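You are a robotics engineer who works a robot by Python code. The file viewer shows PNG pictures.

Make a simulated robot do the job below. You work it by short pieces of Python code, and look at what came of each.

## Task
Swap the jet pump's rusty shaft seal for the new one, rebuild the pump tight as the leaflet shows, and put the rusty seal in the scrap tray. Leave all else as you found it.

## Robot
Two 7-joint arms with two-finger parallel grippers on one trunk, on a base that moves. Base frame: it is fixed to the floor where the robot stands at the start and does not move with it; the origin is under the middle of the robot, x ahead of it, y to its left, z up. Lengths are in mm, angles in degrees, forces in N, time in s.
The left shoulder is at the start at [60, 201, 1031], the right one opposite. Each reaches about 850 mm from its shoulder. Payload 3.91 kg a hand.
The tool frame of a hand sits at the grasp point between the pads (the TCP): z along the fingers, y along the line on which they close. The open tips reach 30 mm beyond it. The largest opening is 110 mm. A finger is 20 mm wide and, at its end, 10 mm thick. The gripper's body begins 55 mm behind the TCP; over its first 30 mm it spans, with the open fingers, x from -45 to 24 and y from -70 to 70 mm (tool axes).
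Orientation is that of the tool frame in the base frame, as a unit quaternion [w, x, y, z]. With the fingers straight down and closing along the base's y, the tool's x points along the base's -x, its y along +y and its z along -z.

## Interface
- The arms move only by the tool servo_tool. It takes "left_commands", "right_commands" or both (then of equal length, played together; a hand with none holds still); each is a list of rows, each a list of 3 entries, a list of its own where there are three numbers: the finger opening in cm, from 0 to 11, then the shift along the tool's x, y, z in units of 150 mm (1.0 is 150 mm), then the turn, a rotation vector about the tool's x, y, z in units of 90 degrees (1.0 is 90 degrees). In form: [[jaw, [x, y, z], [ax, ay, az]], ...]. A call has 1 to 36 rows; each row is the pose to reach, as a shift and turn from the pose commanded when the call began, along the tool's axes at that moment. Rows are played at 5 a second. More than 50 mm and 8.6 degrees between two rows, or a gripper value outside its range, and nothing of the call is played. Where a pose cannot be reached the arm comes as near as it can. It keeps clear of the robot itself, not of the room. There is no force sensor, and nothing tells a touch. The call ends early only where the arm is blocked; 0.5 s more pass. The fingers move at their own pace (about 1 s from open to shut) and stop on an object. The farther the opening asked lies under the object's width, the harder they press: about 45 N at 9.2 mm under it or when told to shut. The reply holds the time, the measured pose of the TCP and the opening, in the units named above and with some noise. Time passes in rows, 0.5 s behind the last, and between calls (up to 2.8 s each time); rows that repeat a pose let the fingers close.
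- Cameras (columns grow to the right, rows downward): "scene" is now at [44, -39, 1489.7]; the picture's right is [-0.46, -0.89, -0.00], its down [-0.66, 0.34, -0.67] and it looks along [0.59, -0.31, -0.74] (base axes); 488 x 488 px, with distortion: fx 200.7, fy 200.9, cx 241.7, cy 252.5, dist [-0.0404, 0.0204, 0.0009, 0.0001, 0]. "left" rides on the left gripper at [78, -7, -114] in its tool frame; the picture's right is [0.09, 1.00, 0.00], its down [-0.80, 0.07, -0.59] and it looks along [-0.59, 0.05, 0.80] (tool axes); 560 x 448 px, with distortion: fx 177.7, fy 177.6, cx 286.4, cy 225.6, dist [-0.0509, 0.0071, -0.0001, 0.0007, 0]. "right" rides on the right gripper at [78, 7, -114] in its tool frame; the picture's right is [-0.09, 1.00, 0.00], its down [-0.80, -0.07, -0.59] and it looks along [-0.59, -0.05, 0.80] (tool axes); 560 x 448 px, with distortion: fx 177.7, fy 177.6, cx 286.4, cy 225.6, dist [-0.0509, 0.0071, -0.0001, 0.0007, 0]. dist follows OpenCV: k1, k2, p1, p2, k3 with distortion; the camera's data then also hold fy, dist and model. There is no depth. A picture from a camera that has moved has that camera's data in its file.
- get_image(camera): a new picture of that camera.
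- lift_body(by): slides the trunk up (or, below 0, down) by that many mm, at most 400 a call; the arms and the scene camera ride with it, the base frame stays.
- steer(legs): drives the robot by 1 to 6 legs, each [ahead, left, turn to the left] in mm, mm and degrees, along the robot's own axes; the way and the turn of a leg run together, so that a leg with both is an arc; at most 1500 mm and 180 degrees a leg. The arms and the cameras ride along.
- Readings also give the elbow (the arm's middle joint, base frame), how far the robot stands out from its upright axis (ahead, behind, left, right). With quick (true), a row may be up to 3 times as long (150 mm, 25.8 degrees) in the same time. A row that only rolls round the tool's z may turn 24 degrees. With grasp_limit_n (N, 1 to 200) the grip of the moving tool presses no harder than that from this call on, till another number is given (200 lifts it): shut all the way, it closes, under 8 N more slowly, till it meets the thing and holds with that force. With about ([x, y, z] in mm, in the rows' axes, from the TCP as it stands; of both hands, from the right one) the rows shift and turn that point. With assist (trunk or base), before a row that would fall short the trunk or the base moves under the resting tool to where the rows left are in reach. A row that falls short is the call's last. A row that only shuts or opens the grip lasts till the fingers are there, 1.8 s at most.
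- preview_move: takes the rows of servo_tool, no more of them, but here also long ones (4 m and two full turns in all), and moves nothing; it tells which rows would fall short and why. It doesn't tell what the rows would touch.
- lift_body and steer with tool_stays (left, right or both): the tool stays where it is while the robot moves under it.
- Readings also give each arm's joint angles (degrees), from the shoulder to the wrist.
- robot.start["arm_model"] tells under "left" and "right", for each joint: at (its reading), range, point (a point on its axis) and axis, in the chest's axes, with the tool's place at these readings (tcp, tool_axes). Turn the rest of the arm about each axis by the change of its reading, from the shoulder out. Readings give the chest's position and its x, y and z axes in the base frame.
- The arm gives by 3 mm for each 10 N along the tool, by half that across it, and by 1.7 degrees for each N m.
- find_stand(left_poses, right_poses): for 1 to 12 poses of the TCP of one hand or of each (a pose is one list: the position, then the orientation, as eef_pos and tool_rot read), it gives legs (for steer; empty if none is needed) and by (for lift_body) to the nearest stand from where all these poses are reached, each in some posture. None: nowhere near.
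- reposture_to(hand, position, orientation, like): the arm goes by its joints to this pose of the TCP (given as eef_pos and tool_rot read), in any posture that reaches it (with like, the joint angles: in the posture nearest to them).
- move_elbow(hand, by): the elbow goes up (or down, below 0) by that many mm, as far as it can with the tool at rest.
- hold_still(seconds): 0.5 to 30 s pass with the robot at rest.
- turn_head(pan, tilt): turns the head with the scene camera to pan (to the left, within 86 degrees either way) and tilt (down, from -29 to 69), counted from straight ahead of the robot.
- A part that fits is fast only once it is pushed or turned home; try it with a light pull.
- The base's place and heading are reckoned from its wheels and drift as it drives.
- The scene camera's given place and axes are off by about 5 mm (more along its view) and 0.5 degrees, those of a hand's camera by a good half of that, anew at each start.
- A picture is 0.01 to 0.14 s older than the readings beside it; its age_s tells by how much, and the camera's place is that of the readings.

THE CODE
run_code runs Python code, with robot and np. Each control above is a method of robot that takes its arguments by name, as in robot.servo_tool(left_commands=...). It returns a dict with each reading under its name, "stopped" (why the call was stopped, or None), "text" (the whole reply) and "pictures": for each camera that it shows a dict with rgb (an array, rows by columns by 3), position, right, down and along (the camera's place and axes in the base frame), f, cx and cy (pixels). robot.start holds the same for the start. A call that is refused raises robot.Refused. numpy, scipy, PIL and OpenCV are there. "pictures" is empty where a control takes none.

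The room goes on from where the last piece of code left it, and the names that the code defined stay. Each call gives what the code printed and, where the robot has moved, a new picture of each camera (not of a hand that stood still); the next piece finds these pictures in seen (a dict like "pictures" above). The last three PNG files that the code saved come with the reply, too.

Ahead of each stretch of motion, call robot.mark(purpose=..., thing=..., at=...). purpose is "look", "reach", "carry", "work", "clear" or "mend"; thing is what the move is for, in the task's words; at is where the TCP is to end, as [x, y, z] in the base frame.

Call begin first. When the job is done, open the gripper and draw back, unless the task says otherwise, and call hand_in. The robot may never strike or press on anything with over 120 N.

Request:
begin()

```text
The code runs in /workdir/runs/start0.
clock: 0.0
left_eef_pos: [370.8, -68.0, 1155.6]
left_tool_rot: [0.0, -0.001, 1.0, 0.0]
left_gripper_width: 109.8
left_joint angles: [-51.5, 31.3, -2.9, 71.7, -11.6, 92.2, 50.0]
left_elbow: [170.9, 169.3, 1348.8]
right_eef_pos: [329.4, -437.5, 1086.5]
right_tool_rot: [-0.002, 0.0, 1.0, 0.001]
right_gripper_width: 110.0
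right_joint angles: [-20.3, -3.1, -44.1, 94.2, -20.7, 80.2, -21.8]
right_elbow: [44.1, -321.5, 1345.8]
trunk travel left (down, up): [-475.0, 115.0]
robot x, y, heading: [1.1, 1.1, 0.1]
stands out: [424.0, 287.0, 297.0, 508.0]
chest position: [2.4, -1.1, 1030.5]
chest axes: [[1.0, 0.0, -0.0012], [0.0, 1.0, 0.0011], [0.0012, -0.0011, 1.0]]
head pan, tilt: [-27.4, 47.9]
at 0 s; pictures: scene, right, left
```

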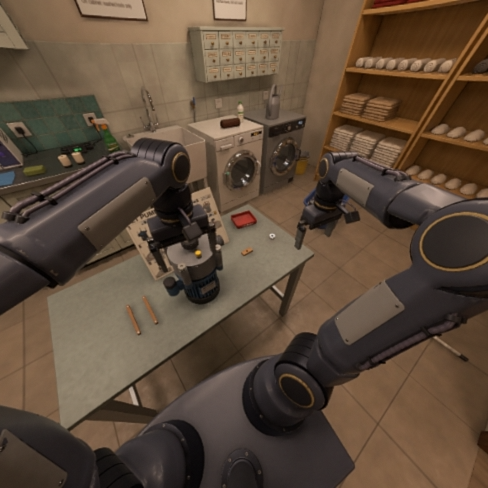

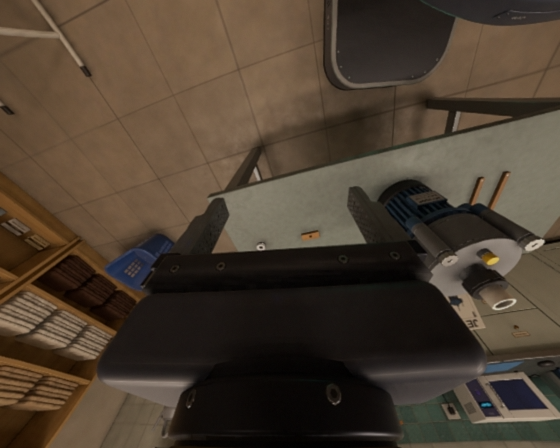

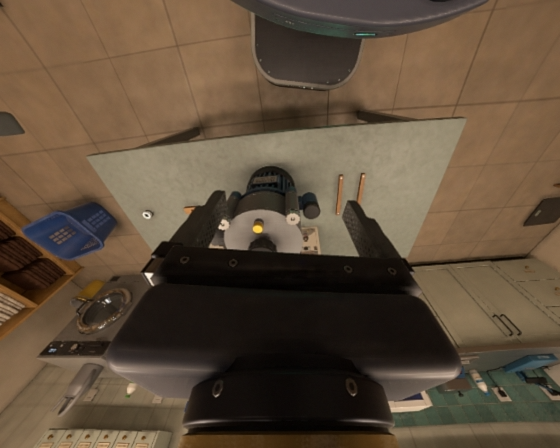

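```python
import numpy as np, cv2, json
from PIL import Image
print(robot.start.keys())
for k,v in robot.start.items():
    if k not in('pictures','text'): print(k, v)
P=robot.start['pictures']
for k,p in P.items():
    print(k,{a:(b if a!='rgb' else b.shape) for a,b in p.items()})
def crop(p,box,s,name):
    im=Image.fromarray(p['rgb'] if isinstance(p,dict) else p).crop(box)
    im=im.resize((im.width*s,im.height*s),Image.BICUBIC); im.save(name)
crop(P['scene'],(110,170,310,350),5,'a.png')
crop(P['right'],(360,150,560,350),5,'b.png')
crop(P['left'],(130,130,400,290),4,'c.png')
```

```text
dict_keys(['stopped', 'text', 'clock', 'left_eef_pos', 'left_tool_rot', 'left_gripper_width', 'left_joint angles', 'left_elbow', 'right_eef_pos', 'right_tool_rot', 'right_gripper_width', 'right_joint angles', 'right_elbow', 'trunk travel left (down, up)', 'robot x, y, heading', 'stands out', 'chest position', 'chest axes', 'head pan, tilt', 'pictures', 'arm_model'])
stopped None
clock 0.0
left_eef_pos [370.8, -68.0, 1155.6]
left_tool_rot [0.0, -0.001, 1.0, 0.0]
left_gripper_width 109.8
left_joint angles [-51.5, 31.3, -2.9, 71.7, -11.6, 92.2, 50.0]
left_elbow [170.9, 169.3, 1348.8]
right_eef_pos [329.4, -437.5, 1086.5]
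right_tool_rot [-0.002, 0.0, 1.0, 0.001]
right_gripper_width 110.0
right_joint angles [-20.3, -3.1, -44.1, 94.2, -20.7, 80.2, -21.8]
right_elbow [44.1, -321.5, 1345.8]
trunk travel left (down, up) [-475.0, 115.0]
robot x, y, heading [1.1, 1.1, 0.1]
stands out [424.0, 287.0, 297.0, 508.0]
chest position [2.4, -1.1, 1030.5]
chest axes [[1.0, 0.0, -0.0012], [0.0, 1.0, 0.0011], [0.0012, -0.0011, 1.0]]
head pan, tilt [-27.4, 47.9]
arm_model {'left': {'at': [-51.52, 31.34, -2.88, 71.72, -11.55, 92.21, 49.96], 'range': [[-129.0, 129.0], [-84.0, 118.0], [-147.0, 147.0], [2.0, 152.0], [-164.0, 164.0], [-115.0, 115.0], [-172.0, 172.0]], 'point': [[58.9, 147.2, -151.1], [58.8, 202.5, 0.1], [91.5, 193.6, 95.6], [167.8, 172.6, 318.6], [232.0, 96.2, 322.7], [368.4, -66.1, 331.4], [368.5, -66.2, 261.4]], 'axis': [[-0.0011, 0.3439, 0.939], [0.7831, 0.5843, -0.2131], [-0.3225, 0.0886, -0.9424], [0.7554, 0.6241, -0.1998], [-0.6428, 0.7649, -0.0409], [0.7656, 0.6434, 0.0002], [-0.0017, 0.0016, 1.0]], 'slides': [False, False, False, False, False, False, False], 'tcp': [368.7, -66.4, 126.4], 'tool_axes': [[-1.0, -0.0001, -0.0017], [-0.0001, 1.0, -0.0016], [0.0017, -0.0016, -1.0]]}, 'right': {'at': [-20.33, -3.07, -44.15, 94.17, -20.7, 80.23, -21.78], 'range': [[-129.0, 129.0], [-84.0, 118.0], [-147.0, 147.0], [2.0, 152.0], [-164.0, 164.0], [-115.0, 115.0], [-172.0, 172.0]], 'point': [[58.9, -145.2, -150.7], [58.8, -200.3, 0.5], [53.6, -236.7, 95.0], [41.4, -321.6, 315.5], [132.8, -358.1, 298.7], [327.0, -435.7, 263.0], [327.1, -435.7, 193.0]], 'axis': [[0.0011, 0.3419, -0.9398], [-0.3478, 0.8812, 0.3202], [-0.0513, -0.3588, 0.932], [0.4025, 0.8467, 0.3481], [0.9153, -0.3658, -0.1684], [0.3711, 0.9286, -0.0003], [0.0011, -0.0008, -1.0]], 'slides': [False, False, False, False, False, False, False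], 'tcp': [327.2, -435.8, 58.0], 'tool_axes': [[-1.0, 0.0001, -0.0011], [0.0001, 1.0, -0.0008], [0.0011, -0.0008, -1.0]]}}
scene {'position': array([  44. ,  -39. , 1489.7]), 'right': array([-4.600e-01, -8.879e-01, -4.000e-04]), 'down': array([-0.6591,  0.3418, -0.6698]), 'along': array([ 0.5949, -0.3079, -0.7425]), 'f': 200.7, 'cx': 241.7, 'cy': 252.5, 'fy': 200.9, 'dist': array([-0.0404,  0.0204,  0.0009,  0.0001,  0.    ]), 'model': 'radial', 'age_s': 0.079, 'rgb': (488, 488, 3)}
right {'position': array([ 254.1, -430.3, 1201.4]), 'right': array([8.760e-02, 9.961e-01, 1.000e-04]), 'down': array([ 0.8016, -0.0706,  0.5937]), 'along': array([ 0.5914, -0.0519, -0.8047]), 'f': 177.7, 'cx': 286.4, 'cy': 225.6, 'fy': 177.6, 'dist': array([-0.0509,  0.0071, -0.0001,  0.0007,  0.    ]), 'model': 'radial', 'age_s': 0.078, 'rgb': (448, 560, 3)}
left {'position': array([ 292.4,  -75.4, 1270.1]), 'right': array([-8.94e-02,  9.96e-01,  5.00e-04]), 'down': array([0.8015, 0.0716, 0.5938]), 'along': array([ 0.5913,  0.0536, -0.8047]), 'f': 177.7, 'cx': 286.4, 'cy': 225.6, 'fy': 177.6, 'dist': array([-0.0509,  0.0071, -0.0001,  0.0007,  0.    ]), 'model': 'radial', 'age_s': 0.107, 'rgb': (448, 560, 3)}
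at 0 s; pictures: a.png, b.png, c.png
```

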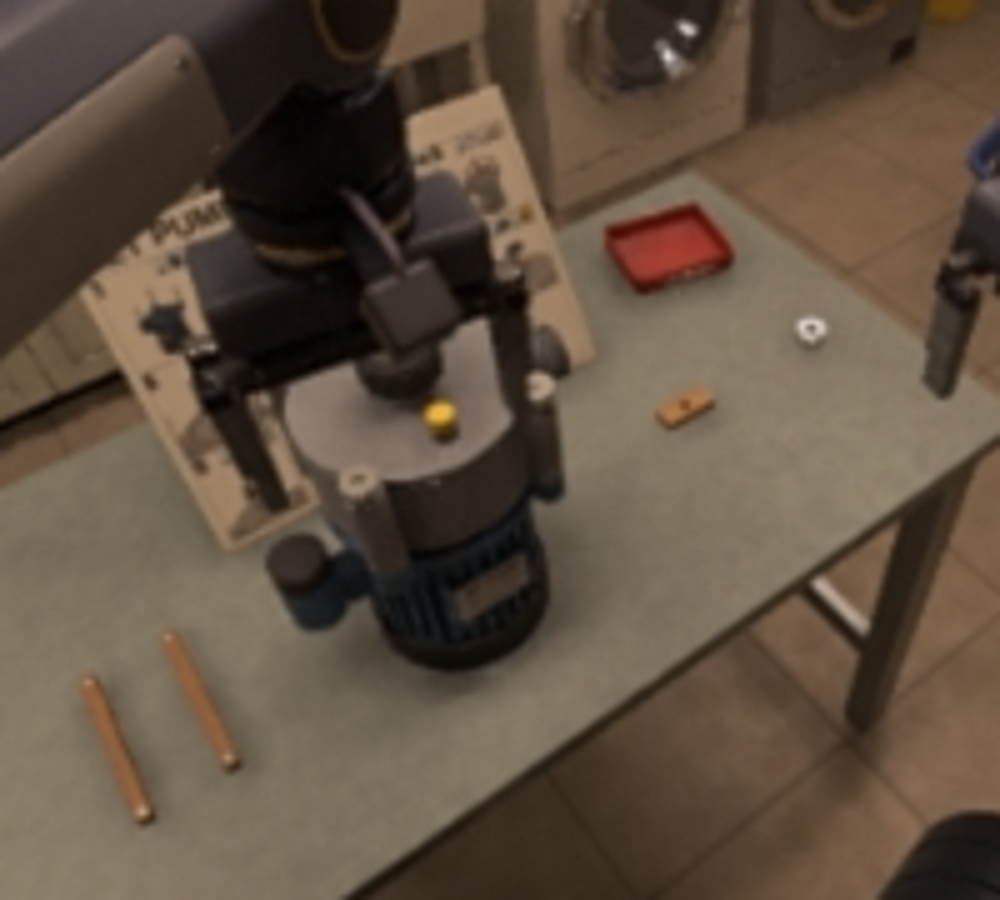

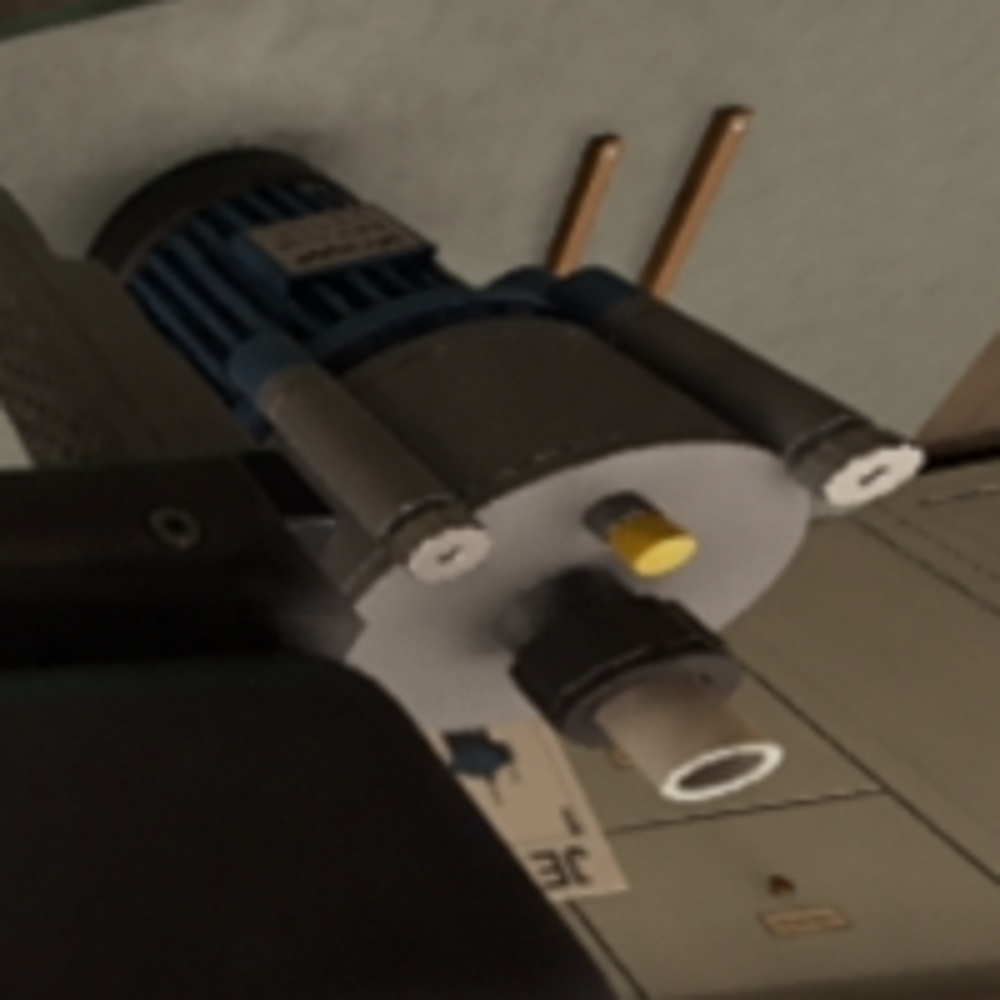

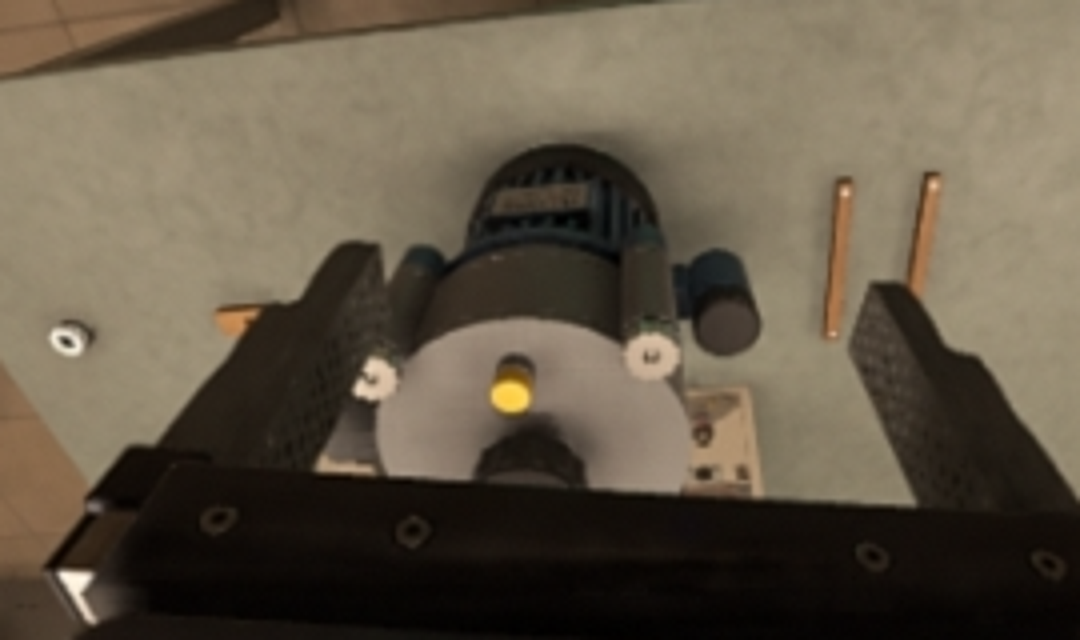

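```python
from scipy.spatial.transform import Rotation as Rot
def Kmat(p): return np.array([[p['f'],0,p['cx']],[0,p.get('fy',p['f']),p['cy']],[0,0,1.]])
def Rc(p): return np.array([p['right'],p['down'],p['along']],float).T
def ray(p,uv):
    n=cv2.undistortPointsIter(np.array([[uv]],float),Kmat(p),np.array(p['dist'],float),None,None,(cv2.TERM_CRITERIA_COUNT|cv2.TERM_CRITERIA_EPS,100,1e-9))[0,0]
    d=Rc(p)@np.array([n[0],n[1],1]); return np.array(p['position'],float),d/np.linalg.norm(d)
def proj(p,X):
    X=np.atleast_2d(np.array(X,float)); c=(X-p['position'])@Rc(p)
    return cv2.projectPoints(c,np.zeros(3),np.zeros(3),Kmat(p),np.array(p['dist'],float))[0][:,0]
def onz(p,uv,z):
    o,d=ray(p,uv); return o+d*(z-o[2])/d[2]
def tri(*obs):
    A=np.zeros((3,3));b=np.zeros(3)
    rs=[ray(p,uv) for p,uv in obs]
    for o,d in rs:
        M=np.eye(3)-np.outer(d,d);A+=M;b+=M@o
    X=np.linalg.solve(A,b)
    return X.round(1),[round(float(np.linalg.norm(np.cross(X-o,d))),1) for o,d in rs]
np.set_printoptions(suppress=True,precision=2)
P0=P
S=lambda x,y:(P0['scene'],(110+x/5-.5,170+y/5-.5))
R_=lambda x,y:(P0['right'],(360+x/5-.5,150+y/5-.5))
L_=lambda x,y:(P0['left'],(130+x/4-.5,130+y/4-.5))
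print('yellow',tri(S(441,413),R_(667,553),L_(511,396)))
print('nutL',tri(S(358,480),R_(873,476),L_(652,356)))
print('nutR',tri(S(541,384),R_(449,553),L_(375,379)))
print('seal',tri(S(811,328),(P0['right'],(261,246)),L_(68,339)))
print('key',tri(S(685,405),(P0['right'],(310.5,236))))
print('bar1 near',tri(S(231,760),R_(608,145),L_(845,186)))
print('bar2 near',tri(S(143,812),R_(737,117),L_(933,181)))
print('bar1 far',tri(S(169,637),L_(831,333)))
print('cap',tri(S(298,560),L_(726,325)))
print('corner',tri((P0['scene'],(314,254)),(P0['right'],(208,195)),(P0['left'],(88,156))))
for n,uv in dict(tray=(669/5+110,245/5+170),c1=(248,204),c2=(314,254),c3=(48,297),c4=(61,428),leafBL=(110+228/5,170+550/5),leafBR=(110+594/5,170+357/5)).items(): print(n,onz(P0['scene'],uv,750))
```

```text
yellow (array([ 491.3, -111.1, 1014.5]), [0.7, 0.1, 0.7])
nutL (array([ 469.5,  -48.9, 1006.7]), [0.5, 0.7, 0.6])
nutR (array([ 493.5, -177.8, 1005.8]), [3.4, 0.4, 3.2])
seal (array([ 682.6, -558.5,  734.3]), [4.3, 2.2, 2.1])
key (array([ 652.5, -381.9,  730.6]), [0.5, 0.5])
bar1 near (array([480.4, 112.1, 733.6]), [2.1, 1.1, 1.4])
bar2 near (array([468.4, 179.6, 735.2]), [2.3, 1.8, 0.8])
bar1 far (array([611.3, 135.1, 739.4]), [1.3, 1.3])
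cap (array([519.9,   7.1, 890.4]), [0.0, 0.0])
corner (array([ 482. , -692. ,  711.5]), [2.8, 4.9, 2.4])
tray [ 865.24 -478.01  750.  ]
c1 [ 987.24 -572.56  750.  ]
c2 [ 463.05 -659.17  750.  ]
c3 [789.26 493.99 750.  ]
c4 [284.09 406.03 750.  ]
leafBL [667.04  69.92 750.  ]
leafBR [ 737.  -321.8  750. ]
at 0 s; pictures: none, as the robot has not moved
```

```python
print('BL',tri(S(228,550),L_(750,390)))
print('BL z725',onz(P0['scene'],S(228,550)[1],728),'BR',onz(P0['scene'],S(594,357)[1],728))
print('TL?',tri(S(62,268),R_(628,888)))
for z in (850,900,950,1000): print(z,'TR',onz(P0['scene'],S(497,85)[1],z),'TL',onz(P0['right'],R_(628,888)[1],z))
crop(P0['scene'],(110,170,240,290),8,'a.png')
```

```text
BL (array([670.9,  71.4, 749.9]), [0.1, 0.1])
BL z725 [689.43  74.66 728.  ] BR [ 762.33 -329.42  728.  ]
TL? (array([822.1, 100.8, 983.3]), [7.5, 7.5])
850 TR [1134.71 -376.53  850.  ] TL [1201.14  445.    850.  ]
900 TR [1049.46 -350.15  900.  ] TL [1066.39  320.45  900.  ]
950 TR [ 964.21 -323.77  950.  ] TL [931.64 195.91 950.  ]
1000 TR [ 878.96 -297.39 1000.  ] TL [ 796.88   71.36 1000.  ]
at 0 s; pictures: a.png
```

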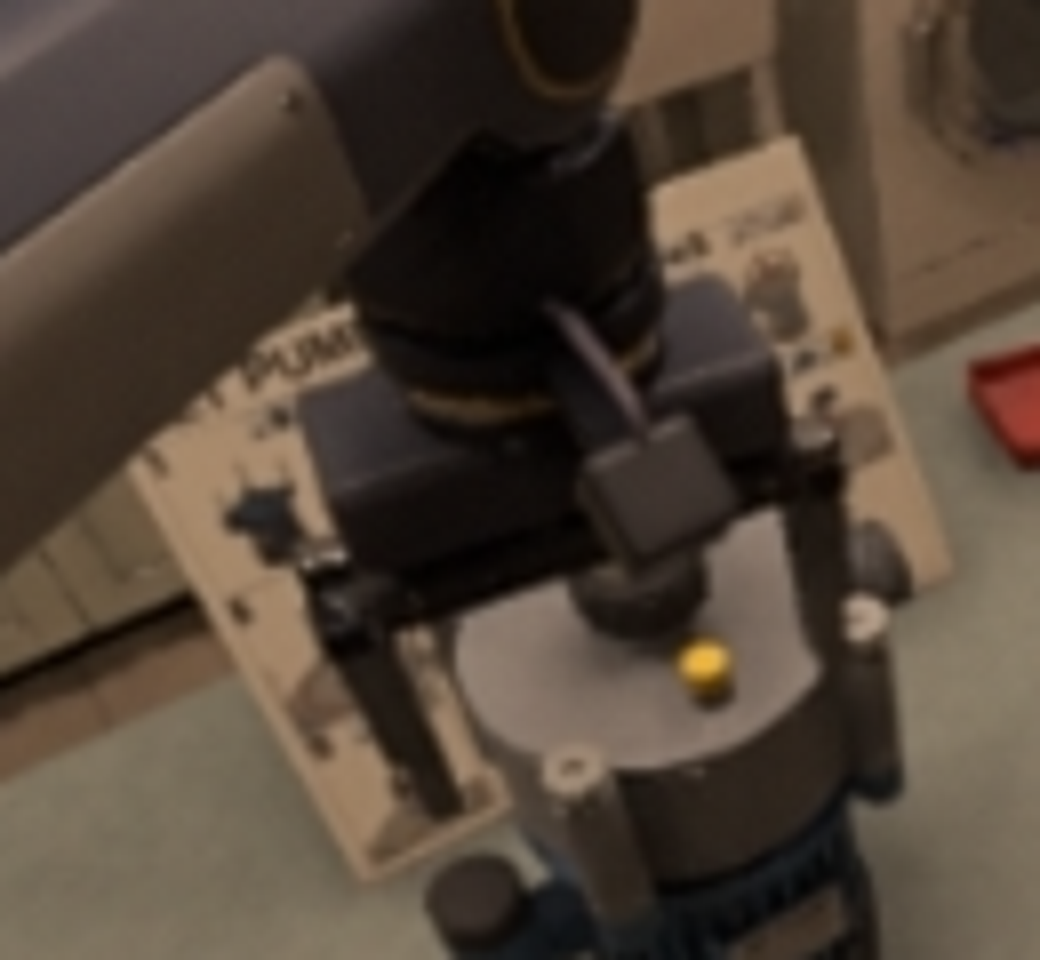

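```python
print('base front corner',tri((P0['left'],(256,78)),(P0['right'],(330,80))))
for z in (200,250,300): print(z,onz(P0['left'],(307,90),z),onz(P0['right'],(380,89),z))
print('edge',onz(P0['left'],(88,156),722),onz(P0['left'],(465,118),722))
print('leg',onz(P0['scene'],(283,316),0),onz(P0['right'],(258,150),0), onz(P0['left'],(198,128),0), onz(P0['left'],(358,110),0))
print('inlet',tri(R_(722,770),(P0['scene'],(190,232))))
crop(P0['left'],(0,0,560,200),2,'a.png')
crop(P0['right'],(180,0,560,260),3,'b.png')
def q2R(q): return Rot.from_quat([q[1],q[2],q[3],q[0]]).as_matrix()
def R2q(R):
    q=Rot.from_matrix(R).as_quat(); return [float(q[3]),float(q[0]),float(q[1]),float(q[2])]
DOWN=q2R([0,0,1,0])
def Rz(a): return Rot.from_euler('z',a,degrees=True).as_matrix()
def Ry(a): return Rot.from_euler('y',a,degrees=True).as_matrix()
def Rx(a): return Rot.from_euler('x',a,degrees=True).as_matrix()
def ori(yaw=0,tilt=0,roll=0): return Rz(yaw)@Ry(-tilt)@DOWN@Rz(roll)
print(ori(10,30))
def pose(p,R): return [float(x) for x in p]+R2q(R)
print(robot.find_stand(left_poses=[pose([780,-115,1025],ori(10,30))]))
print(robot.find_stand(left_poses=[pose([780,-115,1025],ori(10,30)),pose([545,160,760],ori(10))],right_poses=[pose([683,-558,740],ori(10)),pose([890,-490,780],ori(10)),pose([545,-100,1060],ori(10))]))
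```

```text
base front corner (array([ 212.7, -228. ,  183.6]), [11.0, 11.0])
200 [250.72  22.02 200.  ] [251.57   0.55 200.  ]
250 [252.66  17.47 250.  ] [251.7  -20.96 250.  ]
300 [254.61  12.92 300.  ] [251.82 -42.47 300.  ]
edge [ 480.83 -682.16  722.  ] [282.74 419.48 722.  ]
leg [ 497.13 -636.25    0.  ] [ 517.45 -637.2     0.  ] [ 497.37 -628.77    0.  ] [310.93 366.37   0.  ]
inlet (array([ 537.2, -110.6, 1064.5]), [0.1, 0.1])
[[-0.85 -0.17  0.49]
 [-0.15  0.98  0.09]
 [-0.5   0.   -0.87]]
{'stopped': None, 'text': 'legs: [[225.0, -75.0, 0.0]]\nby: 0.0', 'legs': [[225.0, -75.0, 0.0]], 'by': 0.0, 'pictures': {}}
{'stopped': None, 'text': 'legs: [[300.0, -300.0, 0.0], [0.0, 0.0, 15.0]]\nby: 100.0', 'legs': [[300.0, -300.0, 0.0], [0.0, 0.0, 15.0]], 'by': 100.0, 'pictures': {}}
at 0 s; pictures: scene, a.png, b.png
```

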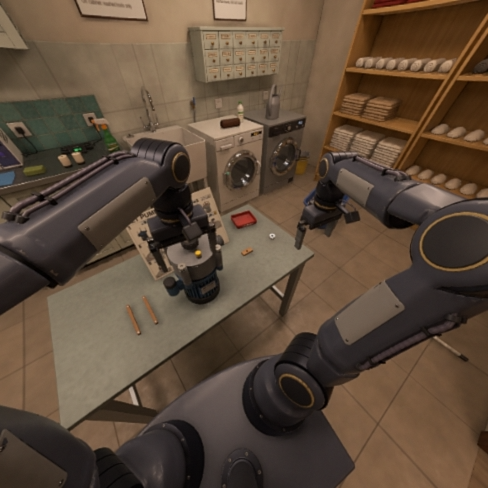

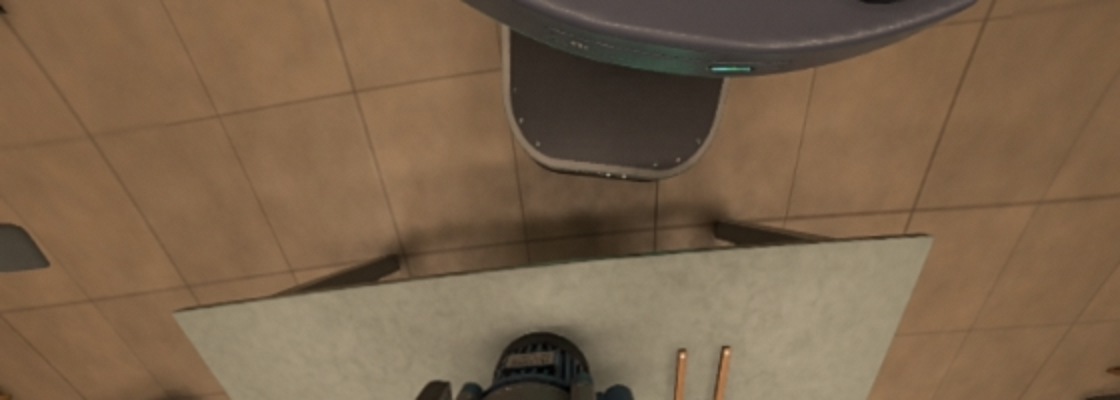

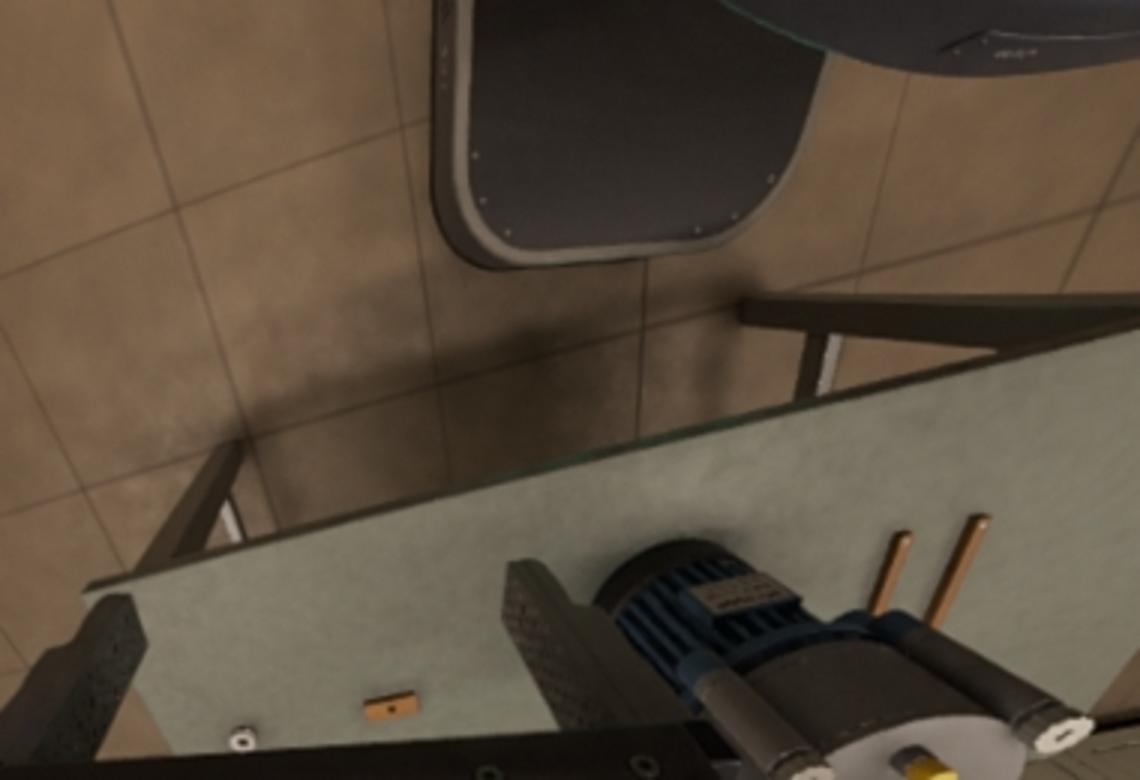

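```python
for z in (800,850,900,950): print(z,onz(P0['left'],(355,38),z),onz(P0['right'],(505,25),z))
from scipy.spatial.transform import Slerp
from scipy.optimize import least_squares
AM=robot.start['arm_model']
last=dict(robot.start)
CMD={}
def meas(h,r=None):
    r=r or last
    return np.array(r[h+'_eef_pos'],float),q2R(r[h+'_tool_rot'])
def sync(h=None):
    for k in ([h] if h else ['left','right']):
        p,R=meas(k); CMD[k]=[p,R,CMD[k][2] if k in CMD else 110.]
sync()
def fk(h,q):
    m=AM[h]; T=np.eye(4); pts=[]
    for i in range(7):
        ax=np.array(m['axis'][i]);ax=ax/np.linalg.norm(ax);pt=np.array(m['point'][i])
        pts.append(T[:3,:3]@pt+T[:3,3])
        R=Rot.from_rotvec(ax*np.radians(q[i]-m['at'][i])).as_matrix()
        A=np.eye(4);A[:3,:3]=R;A[:3,3]=pt-R@pt;T=T@A
    return T[:3,:3]@np.array(m['tcp'])+T[:3,3],T[:3,:3]@np.array(m['tool_axes']).T,pts
def ik(h,p,R,q0=None,chest=None):
    C=np.array(last['chest axes']).T if chest is None else chest[1]; c=np.array(last['chest position']) if chest is None else chest[0]
    pl=C.T@(np.array(p)-c);Rl=C.T@R
    q0=np.array(last[h+'_joint angles'] if q0 is None else q0,float); rg=np.array(AM[h]['range'])
    def f(q):
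        a,B,_=fk(h,q); return np.r_[a-pl,Rot.from_matrix(B@Rl.T).as_rotvec()*300,(q-q0)*0.01]
    s=least_squares(f,np.clip(q0,rg[:,0]+1,rg[:,1]-1),bounds=(rg[:,0],rg[:,1]))
    return s.x.round(0),round(float(np.linalg.norm(s.fun[:6])),1)
def show(r=None):
    r=r or last
    print('t',r['clock'],'stopped',r['stopped'],'base',r['robot x, y, heading'],'chest z',r['chest position'][2])
    for h in('left','right'):
        p,R=meas(h,r); e=Rot.from_matrix(R@CMD[h][1].T).as_rotvec(degrees=True)
        print(' ',h,p,'w',r[h+'_gripper_width'],'err',(p-CMD[h][0]).round(1),e.round(1),'q',r[h+'_joint angles'])
def upd(r):
    last.update({k:v for k,v in r.items() if k!='pictures'}); return r
def path(h,wps,v=40.,w=7.5,blend=25.,ease=True,start=None):
    """wps: list of (p,R,jaw); None keeps. returns list of poses, one per row, with rounded corners"""
    p,R,j=start or CMD[h]; K=[(np.array(p,float),R,j)]
    for wp in wps:
        wp=list(wp)+[None]*(3-len(wp))
        K.append((K[-1][0] if wp[0] is None else np.array(wp[0],float),K[-1][1] if wp[1] is None else wp[1],K[-1][2] if wp[2] is None else wp[2]))
    vs=v if isinstance(v,(list,tuple)) else [v]*len(wps)
    T=[0]
    for a,b,vv in zip(K,K[1:],vs):
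        T.append(T[-1]+max(np.linalg.norm(b[0]-a[0])/vv,np.degrees(Rot.from_matrix(b[1]@a[1].T).magnitude())/w,1e-3))
    T=np.array(T); n=max(1,int(np.ceil(T[-1]+(1 if ease and T[-1]>2 else 0)-1e-6)))
    if ease and T[-1]>2:
        st=np.ones(n);st[0]=.55;st[-1]=.45
    else: st=np.ones(n)
    ts=np.cumsum(st)/st.sum()*T[-1]; ts[-1]=T[-1]
    sl=Slerp(T,Rot.from_matrix([k[1] for k in K]));PP=np.array([k[0] for k in K])
    pos=lambda t:np.array([np.interp(t,T,PP[:,i]) for i in range(3)])
    out=[]
    for t in ts:
        q=pos(t)
        for i in range(1,len(K)-1):
            if blend>0:
                d=min(blend/max(vs[i-1],vs[i]),(T[i]-T[i-1])/2,(T[i+1]-T[i])/2)
                if abs(t-T[i])<d:
                    s=(t-T[i]+d)/(2*d); q=(1-s)**2*pos(T[i]-d)+2*s*(1-s)*PP[i]+s*s*pos(T[i]+d)
        seg=min(np.searchsorted(T,t-1e-9),len(K)-1)
        out.append((q,sl(min(t,T[-1])).as_matrix(),K[max(seg,1)][2]))
    return out
def rows(h,ps):
    p0,R0,_=CMD[h]
    return [[float(np.clip(j/10,0,11)),[float(x) for x in R0.T@(p-p0)/150],[float(x) for x in Rot.from_matrix(R0.T@R).as_rotvec(degrees=True)/90]] for p,R,j in ps]
def play(left=None,right=None,quiet=False,**kw):
    D={h:list(x) for h,x in(('left',left),('right',right)) if x}
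    n=max(len(x) for x in D.values())
    for h in D: D[h]+= [D[h][-1]]*(n-len(D[h]))
    i=0
    while i<n:
        m=min(36,n-i)
        for h in D:
            for k in range(m):
                if np.degrees(Rot.from_matrix(CMD[h][1].T@D[h][i+k][1]).magnitude())>178: m=k;break
        r=upd(robot.servo_tool(**{h+'_commands':rows(h,D[h][i:i+m]) for h in D},**kw))
        for h in D: CMD[h]=list(D[h][i+m-1])
        i+=m
        if r['stopped']:
            print('STOPPED',r['text']);break
    if not quiet: show()
    return r
def prev(left=None,right=None):
    D={h:list(x) for h,x in(('left',left),('right',right)) if x}
    n=max(len(x) for x in D.values())
    for h in D: D[h]+= [D[h][-1]]*(n-len(D[h]))
    print(robot.preview_move(**{h+'_commands':rows(h,D[h][:36]) for h in D})['text'])
def pic(c): 
    r=robot.get_image(camera=c); return r['pictures'][c]
def mark(purpose,thing,at): robot.mark(purpose=purpose,thing=thing,at=[float(x) for x in at])
ch=(np.array([174,-224,1100.]),Rz(10.2))
for h,p,R in [('left',[780,-115,1025],ori(10,30)),('left',[545,160,740],ori(10)),('right',[683,-558,740],ori(10)),('right',[890,-490,780],ori(10,20)),('right',[537,-110,1200],ori(10)),('left',[470,-49,1020],ori(10)),('right',[493,-178,1020],ori(10))]:
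    print(h,p,ik(h,p,R,chest=ch))
```

```text
800 [182.65  46.2  800.  ] [180.13 -71.26 800.  ]
850 [194.33  33.27 850.  ] [ 189.35 -115.99  850.  ]
900 [206.    20.33 900.  ] [ 198.56 -160.71  900.  ]
950 [217.67   7.4  950.  ] [ 207.77 -205.43  950.  ]
left [780, -115, 1025] (array([-35.,  51., -15.,  77., -31.,  37.,  45.]), 0.0)
left [545, 160, 740] (array([ 16.,  58.,  -9., 100., -36.,  19.,  14.]), 0.0)
right [683, -558, 740] (array([ 22.,  59., -18.,  88.,  -4.,  24., -26.]), 0.0)
right [890, -490, 780] (array([ 17.,  70., -14.,  55.,   3.,  30., -24.]), 0.0)
right [537, -110, 1200] (array([-64.,  32., -27.,  78.,  -2.,  86.,  40.]), 0.0)
left [470, -49, 1020] (array([-36.,  15., -13., 125., -20.,  50.,  37.]), 0.0)
right [493, -178, 1020] (array([-63.,  30., -29., 116.,  -3.,  50.,  38.]), 0.0)
at 0 s; pictures: none, as the robot has not moved
```

```python
mark('reach','jet pump',[535,-228,1225])
upd(robot.lift_body(by=70))
upd(robot.steer(legs=[[136,-239,10.1]]))
r=upd(robot.turn_head(pan=0,tilt=52))
sync();show()
print(r['text'])
```

```text
t 4.7 stopped None base [158.8, -238.5, 9.8] chest z 1100.5
  left [ 535.6 -238.6 1227.4] w 109.8 err [0. 0. 0.] [0. 0. 0.] q [-51.6, 31.4, -3.1, 71.6, -11.4, 92.4, 49.8]
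  right [ 558.9 -609.  1157.1] w 110.0 err [0. 0. 0.] [0. 0. 0.] q [-19.8, -3.0, -43.5, 94.2, -20.6, 80.3, -21.7]
clock: 4.7
left_eef_pos: [535.6, -238.6, 1227.4]
left_tool_rot: [-0.001, -0.087, 0.996, 0.0]
left_gripper_width: 109.8
left_joint angles: [-51.6, 31.4, -3.1, 71.6, -11.4, 92.4, 49.8]
left_elbow: [294.8, -36.9, 1418.4]
right_eef_pos: [558.9, -609.0, 1157.1]
right_tool_rot: [-0.001, -0.087, 0.996, 0.001]
right_gripper_width: 110.0
right_joint angles: [-19.8, -3.0, -43.5, 94.2, -20.6, 80.3, -21.7]
right_elbow: [255.0, -546.5, 1416.3]
trunk travel left (down, up): [-545.0, 45.0]
robot x, y, heading: [158.8, -238.5, 9.8]
stands out: [425.0, 287.0, 297.0, 508.0]
chest position: [158.9, -236.5, 1100.5]
chest axes: [[0.9849, 0.1732, -0.0012], [-0.1732, 0.9849, 0.0011], [0.0014, -0.0009, 1.0]]
head pan, tilt: [-0.1, 52.0]
at 5 s; pictures: scene, right, left
```

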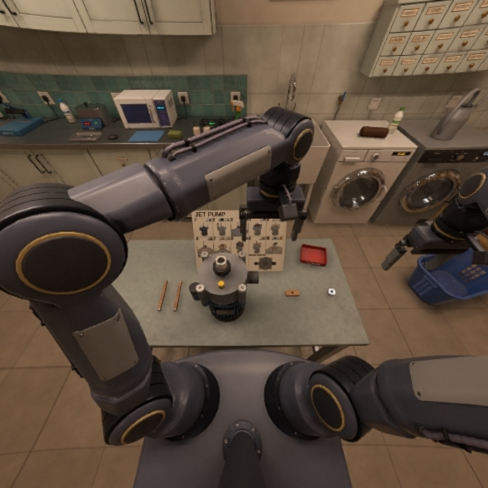

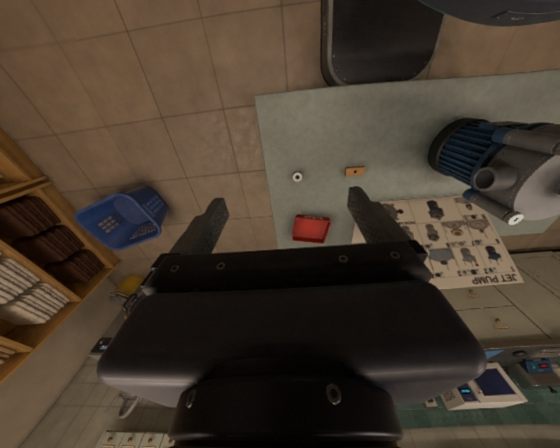

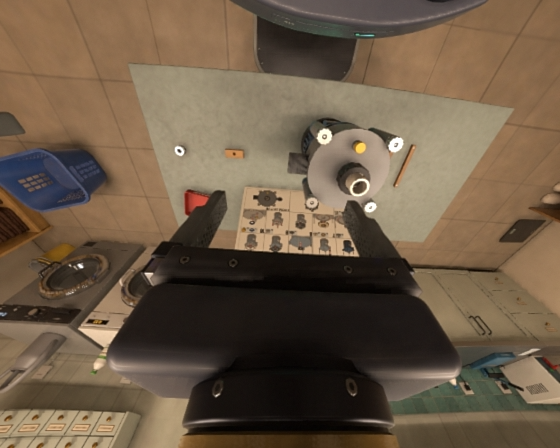

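```python
P1=dict(seen)
crop(P1['scene'],(150,200,350,330),6,'a.png')
crop(P1['right'],(350,100,560,300),5,'b.png')
crop(P1['left'],(220,105,430,265),5,'c.png')
```

```text
at 5 s; pictures: a.png, b.png, c.png
```

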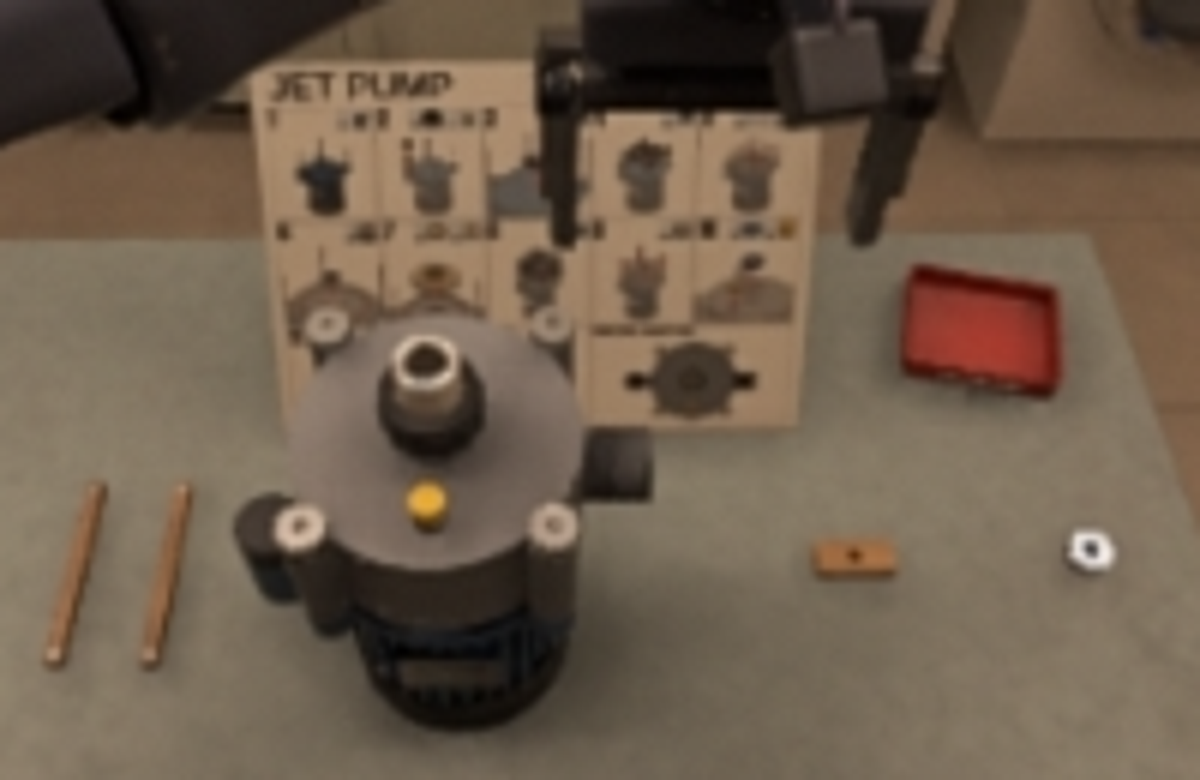

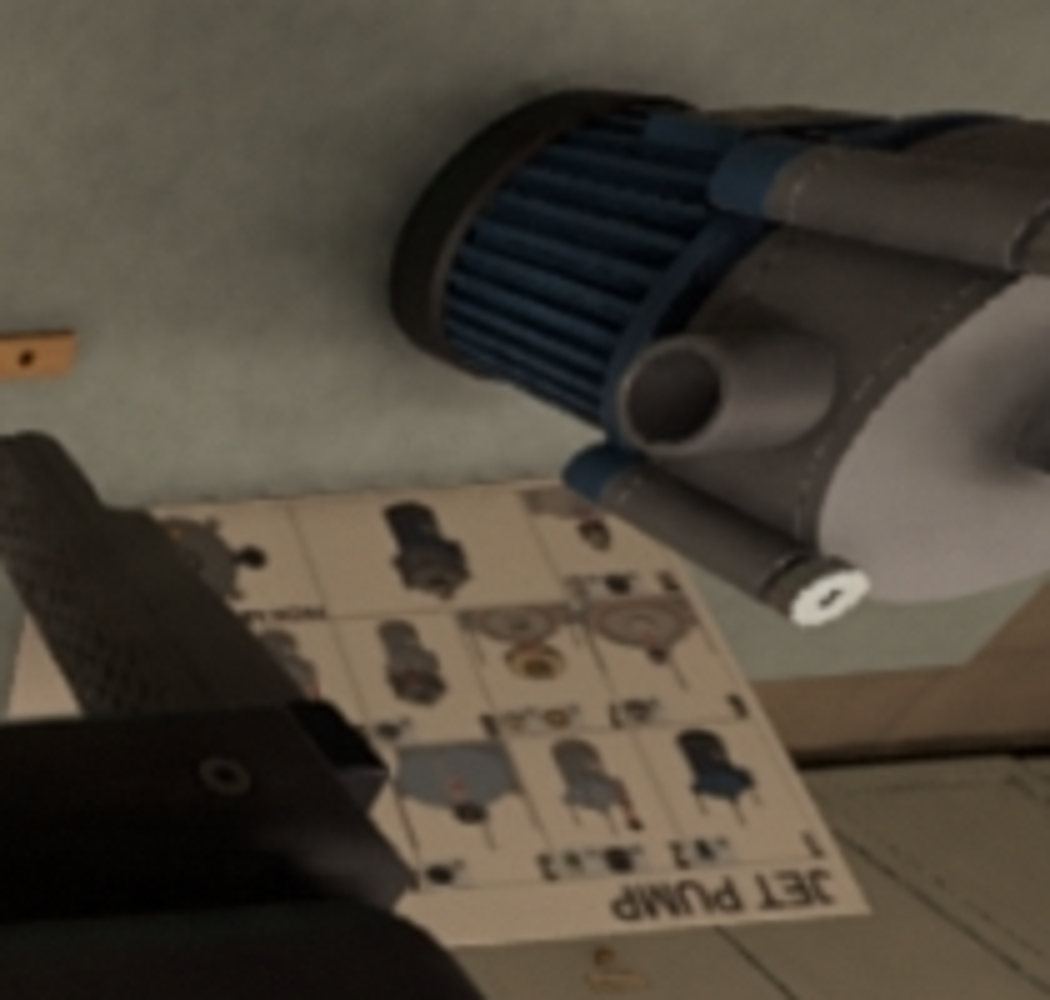

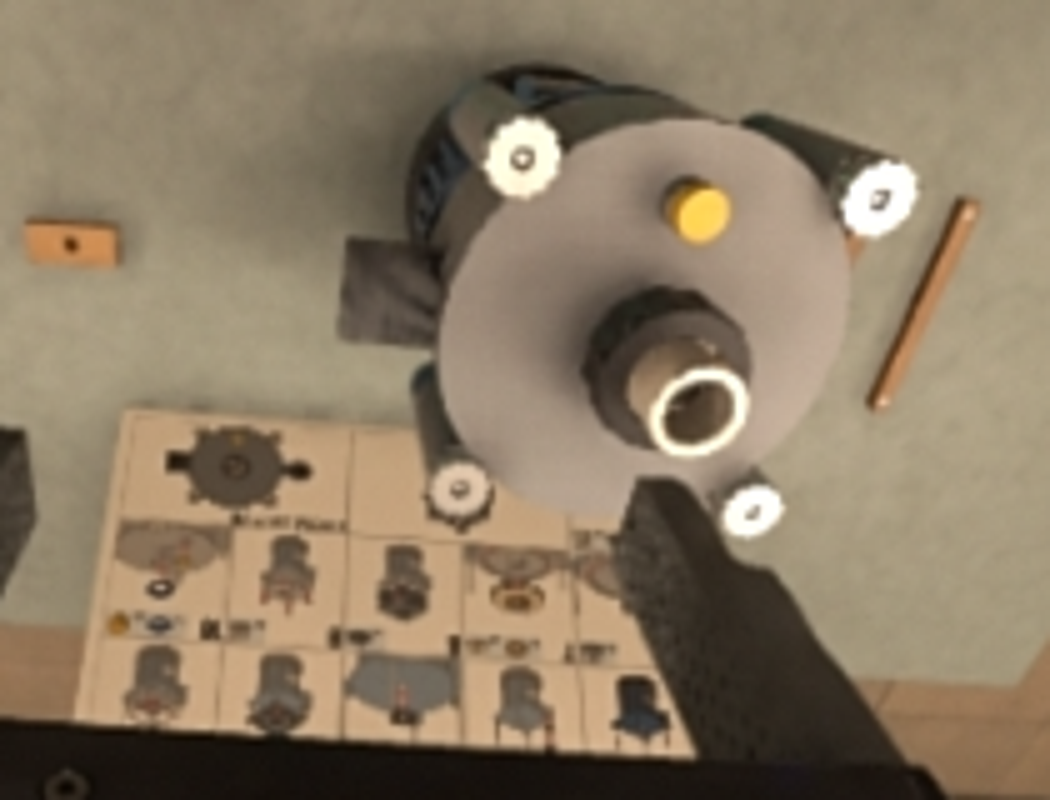

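```python
S=lambda x,y:(P1['scene'],(150+x/6-.5,200+y/6-.5))
R_=lambda x,y:(P1['right'],(350+x/5-.5,100+y/5-.5))
L_=lambda x,y:(P1['left'],(220+x/5-.5,105+y/5-.5))
TL=tri(S(249,62),R_(872,913));BR=tri(S(800,428),L_(123,409));print('TL',TL,'BR',BR)
print('fig1',tri(S(325,183),R_(715,775),L_(640,708)))
print('fig above',tri(S(692,381),L_(235,467)))
print('fig5',tri(S(753,180),L_(157,682)))
print('inlet',tri(S(426,360),L_(698,411)))
print('yellow',tri(S(426,500),L_(700,212)))
print('nut NL',tri(S(300,525),L_(880,198)))
print('nut NR',tri(S(554,525),L_(523,157)))
print('nut FL',tri(S(326,324),L_(753,511)))
print('nut FR',tri(S(551,323),L_(460,489),R_(830,597)))
print('key',tri(S(854,555),L_(71,244),R_(26,357)))
print('seal',tri(S(1091,549),(P1['left'],(180,151)),(P1['right'],(297,177))))
print('tray',tri(S(982,330),(P1['right'],(311,228))))
```

```text
TL (array([833.9, 102.8, 988.4]), [0.5, 0.5]) BR (array([ 752.6, -335.4,  744.7]), [2.9, 2.9])
fig1 (array([797.7,  44.1, 911.4]), [2.9, 4.4, 4.7])
fig above (array([ 770.5, -247. ,  760.8]), [4.4, 4.4])
fig5 (array([ 878.4, -270.3,  885.3]), [2.7, 2.7])
inlet (array([ 550.4, -103.5, 1054.8]), [1.7, 1.7])
yellow (array([ 496. , -113.4, 1008.3]), [2.6, 2.6])
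nut NL (array([ 473.6,  -51.4, 1003.6]), [1.7, 1.7])
nut NR (array([ 496.3, -180.1, 1003.4]), [2.2, 2.2])
nut FL (array([605.2, -25. , 997.7]), [1.5, 1.5])
nut FR (array([ 623.4, -157. , 1006.3]), [2.6, 3.1, 0.7])
key (array([ 651.4, -384.7,  731.4]), [5.6, 3.9, 2.3])
seal (array([ 687. , -561.3,  731.8]), [4.3, 2.4, 2.4])
tray (array([ 884.5, -484.5,  731.7]), [3.0, 3.0])
at 5 s; pictures: none, as the robot has not moved
```

```python
YAW=10.2
def W(u,v,z): return Rz(YAW)@np.array([u,v,z],float)
def UV(p): return (Rz(-YAW)@np.array(p,float)).round(1)
CAMOFF={'left':np.array([78,-7,-114.]),'right':np.array([78,7,-114.])}
R=ori(YAW,33); cam=W(638,-255,1058); tcp=cam-R@CAMOFF['left']
LN=Rz(YAW)@np.array([-.848,0,.53]); LC=W(761,-255,864)
print(tcp,'tip clear',(tcp+R@[-10,0,30]-LC)@LN,(tcp+R@[10,0,30]-LC)@LN,'cam',(cam-LC)@LN)
ps=path('left',[(W(700,-262,1130),ori(YAW,22)),(tcp,R)],blend=60)
prev(left=ps)
mark('look','leaflet',tcp)
play(left=ps)
def stack(c,n=6):
    ps=[pic(c) for i in range(n)]
    p=dict(ps[-1]); p['rgb']=np.mean([q['rgb'].astype(float) for q in ps],0).round().astype(np.uint8); return p
A1=stack('left')
crop(A1,(0,0,560,300),3,'a.png')
```

```text
[ 797.32 -108.52 1004.87] tip clear 39.42671254139173 47.8773916025868 cam 207.1239999999999
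every row is in reach
t 8.1 stopped None base [158.8, -238.6, 9.8] chest z 1100.5
  left [ 796.2 -105.6 1005.3] w 109.8 err [-1.1  2.9  0.4] [-0.   0.3 -0.1] q [-32.3, 54.6, -16.8, 74.2, -31.2, 32.3, 43.1]
  right [ 558.7 -609.  1157.2] w 110.0 err [-0.2  0.   0.1] [-0.1 -0.   0. ] q [-19.8, -3.3, -43.5, 94.3, -20.8, 80.4, -21.6]
at 8 s; pictures: scene, left, a.png
```

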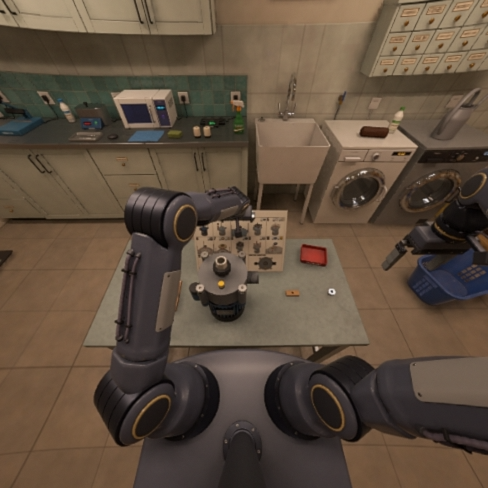

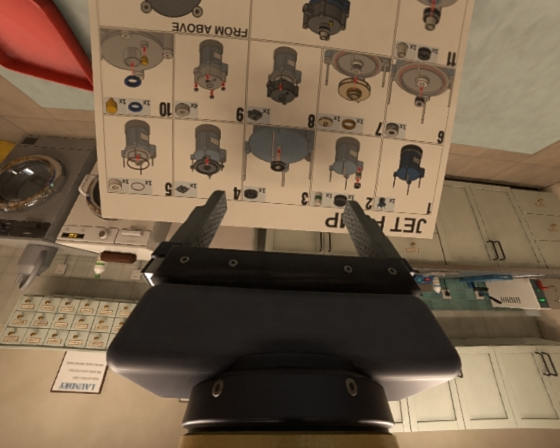

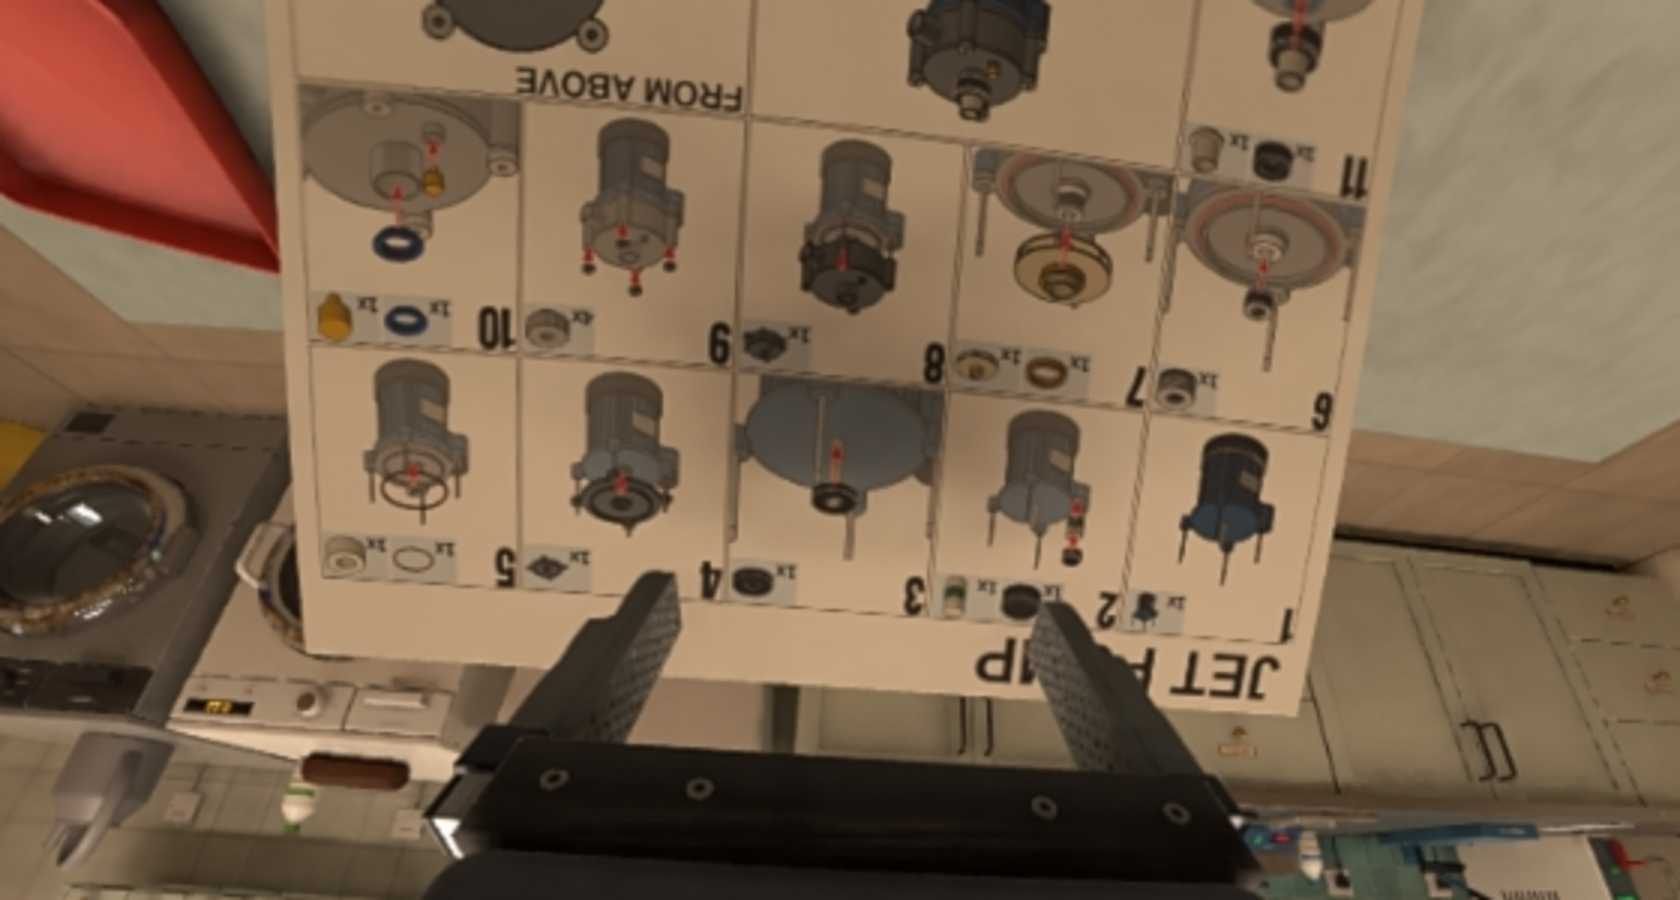

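```python
A1=stack('left',12)
def rect(p,O,ex,ey,x0,x1,y0,y1,s,name=None,gain=1.):
    xs=np.arange(x0,x1,1/s);ys=np.arange(y0,y1,1/s);X,Y=np.meshgrid(xs,ys)
    Pw=np.array(O)+X.reshape(-1,1)*ex+Y.reshape(-1,1)*ey
    uv=projf(p,Pw).reshape(X.shape+(2,)).astype(np.float32)
    im=cv2.remap(p['rgb'],uv[...,0],uv[...,1],cv2.INTER_LANCZOS4)
    im=np.clip(im*gain,0,255).astype(np.uint8)
    if name: Image.fromarray(im).save(name)
    return im
def projf(p,X):
    c=(np.atleast_2d(X)-p['position'])@Rc(p); x=c[:,0]/c[:,2];y=c[:,1]/c[:,2];k1,k2,p1,p2,k3=p['dist'];r2=x*x+y*y
    d=1+k1*r2+k2*r2*r2
    return np.c_[p['f']*(x*d+2*p1*x*y+p2*(r2+2*x*x))+p['cx'],p['fy']*(y*d+p1*(r2+2*y*y)+2*p2*x*y)+p['cy']]
ex=W(0,-1,0);ey=W(-.53,0,-.848);O=W(839,-46,988)
def sharp(p,a=1.0,s=1.0):
    q=dict(p);f=p['rgb'].astype(float);q['rgb']=np.clip(f+a*(f-cv2.GaussianBlur(f,(0,0),s)),0,255).astype(np.uint8);return q
As=sharp(A1)
rect(As,O,ex,ey,-5,255,25,125,6,'a.png',1.25);
rect(As,O,ex,ey,-5,255,110,270,6,'b.png',1.25);
rect(As,O,ex,ey,235,425,25,225,6,'c.png',1.25);
```

```text
at 8 s; pictures: a.png, b.png, c.png
```

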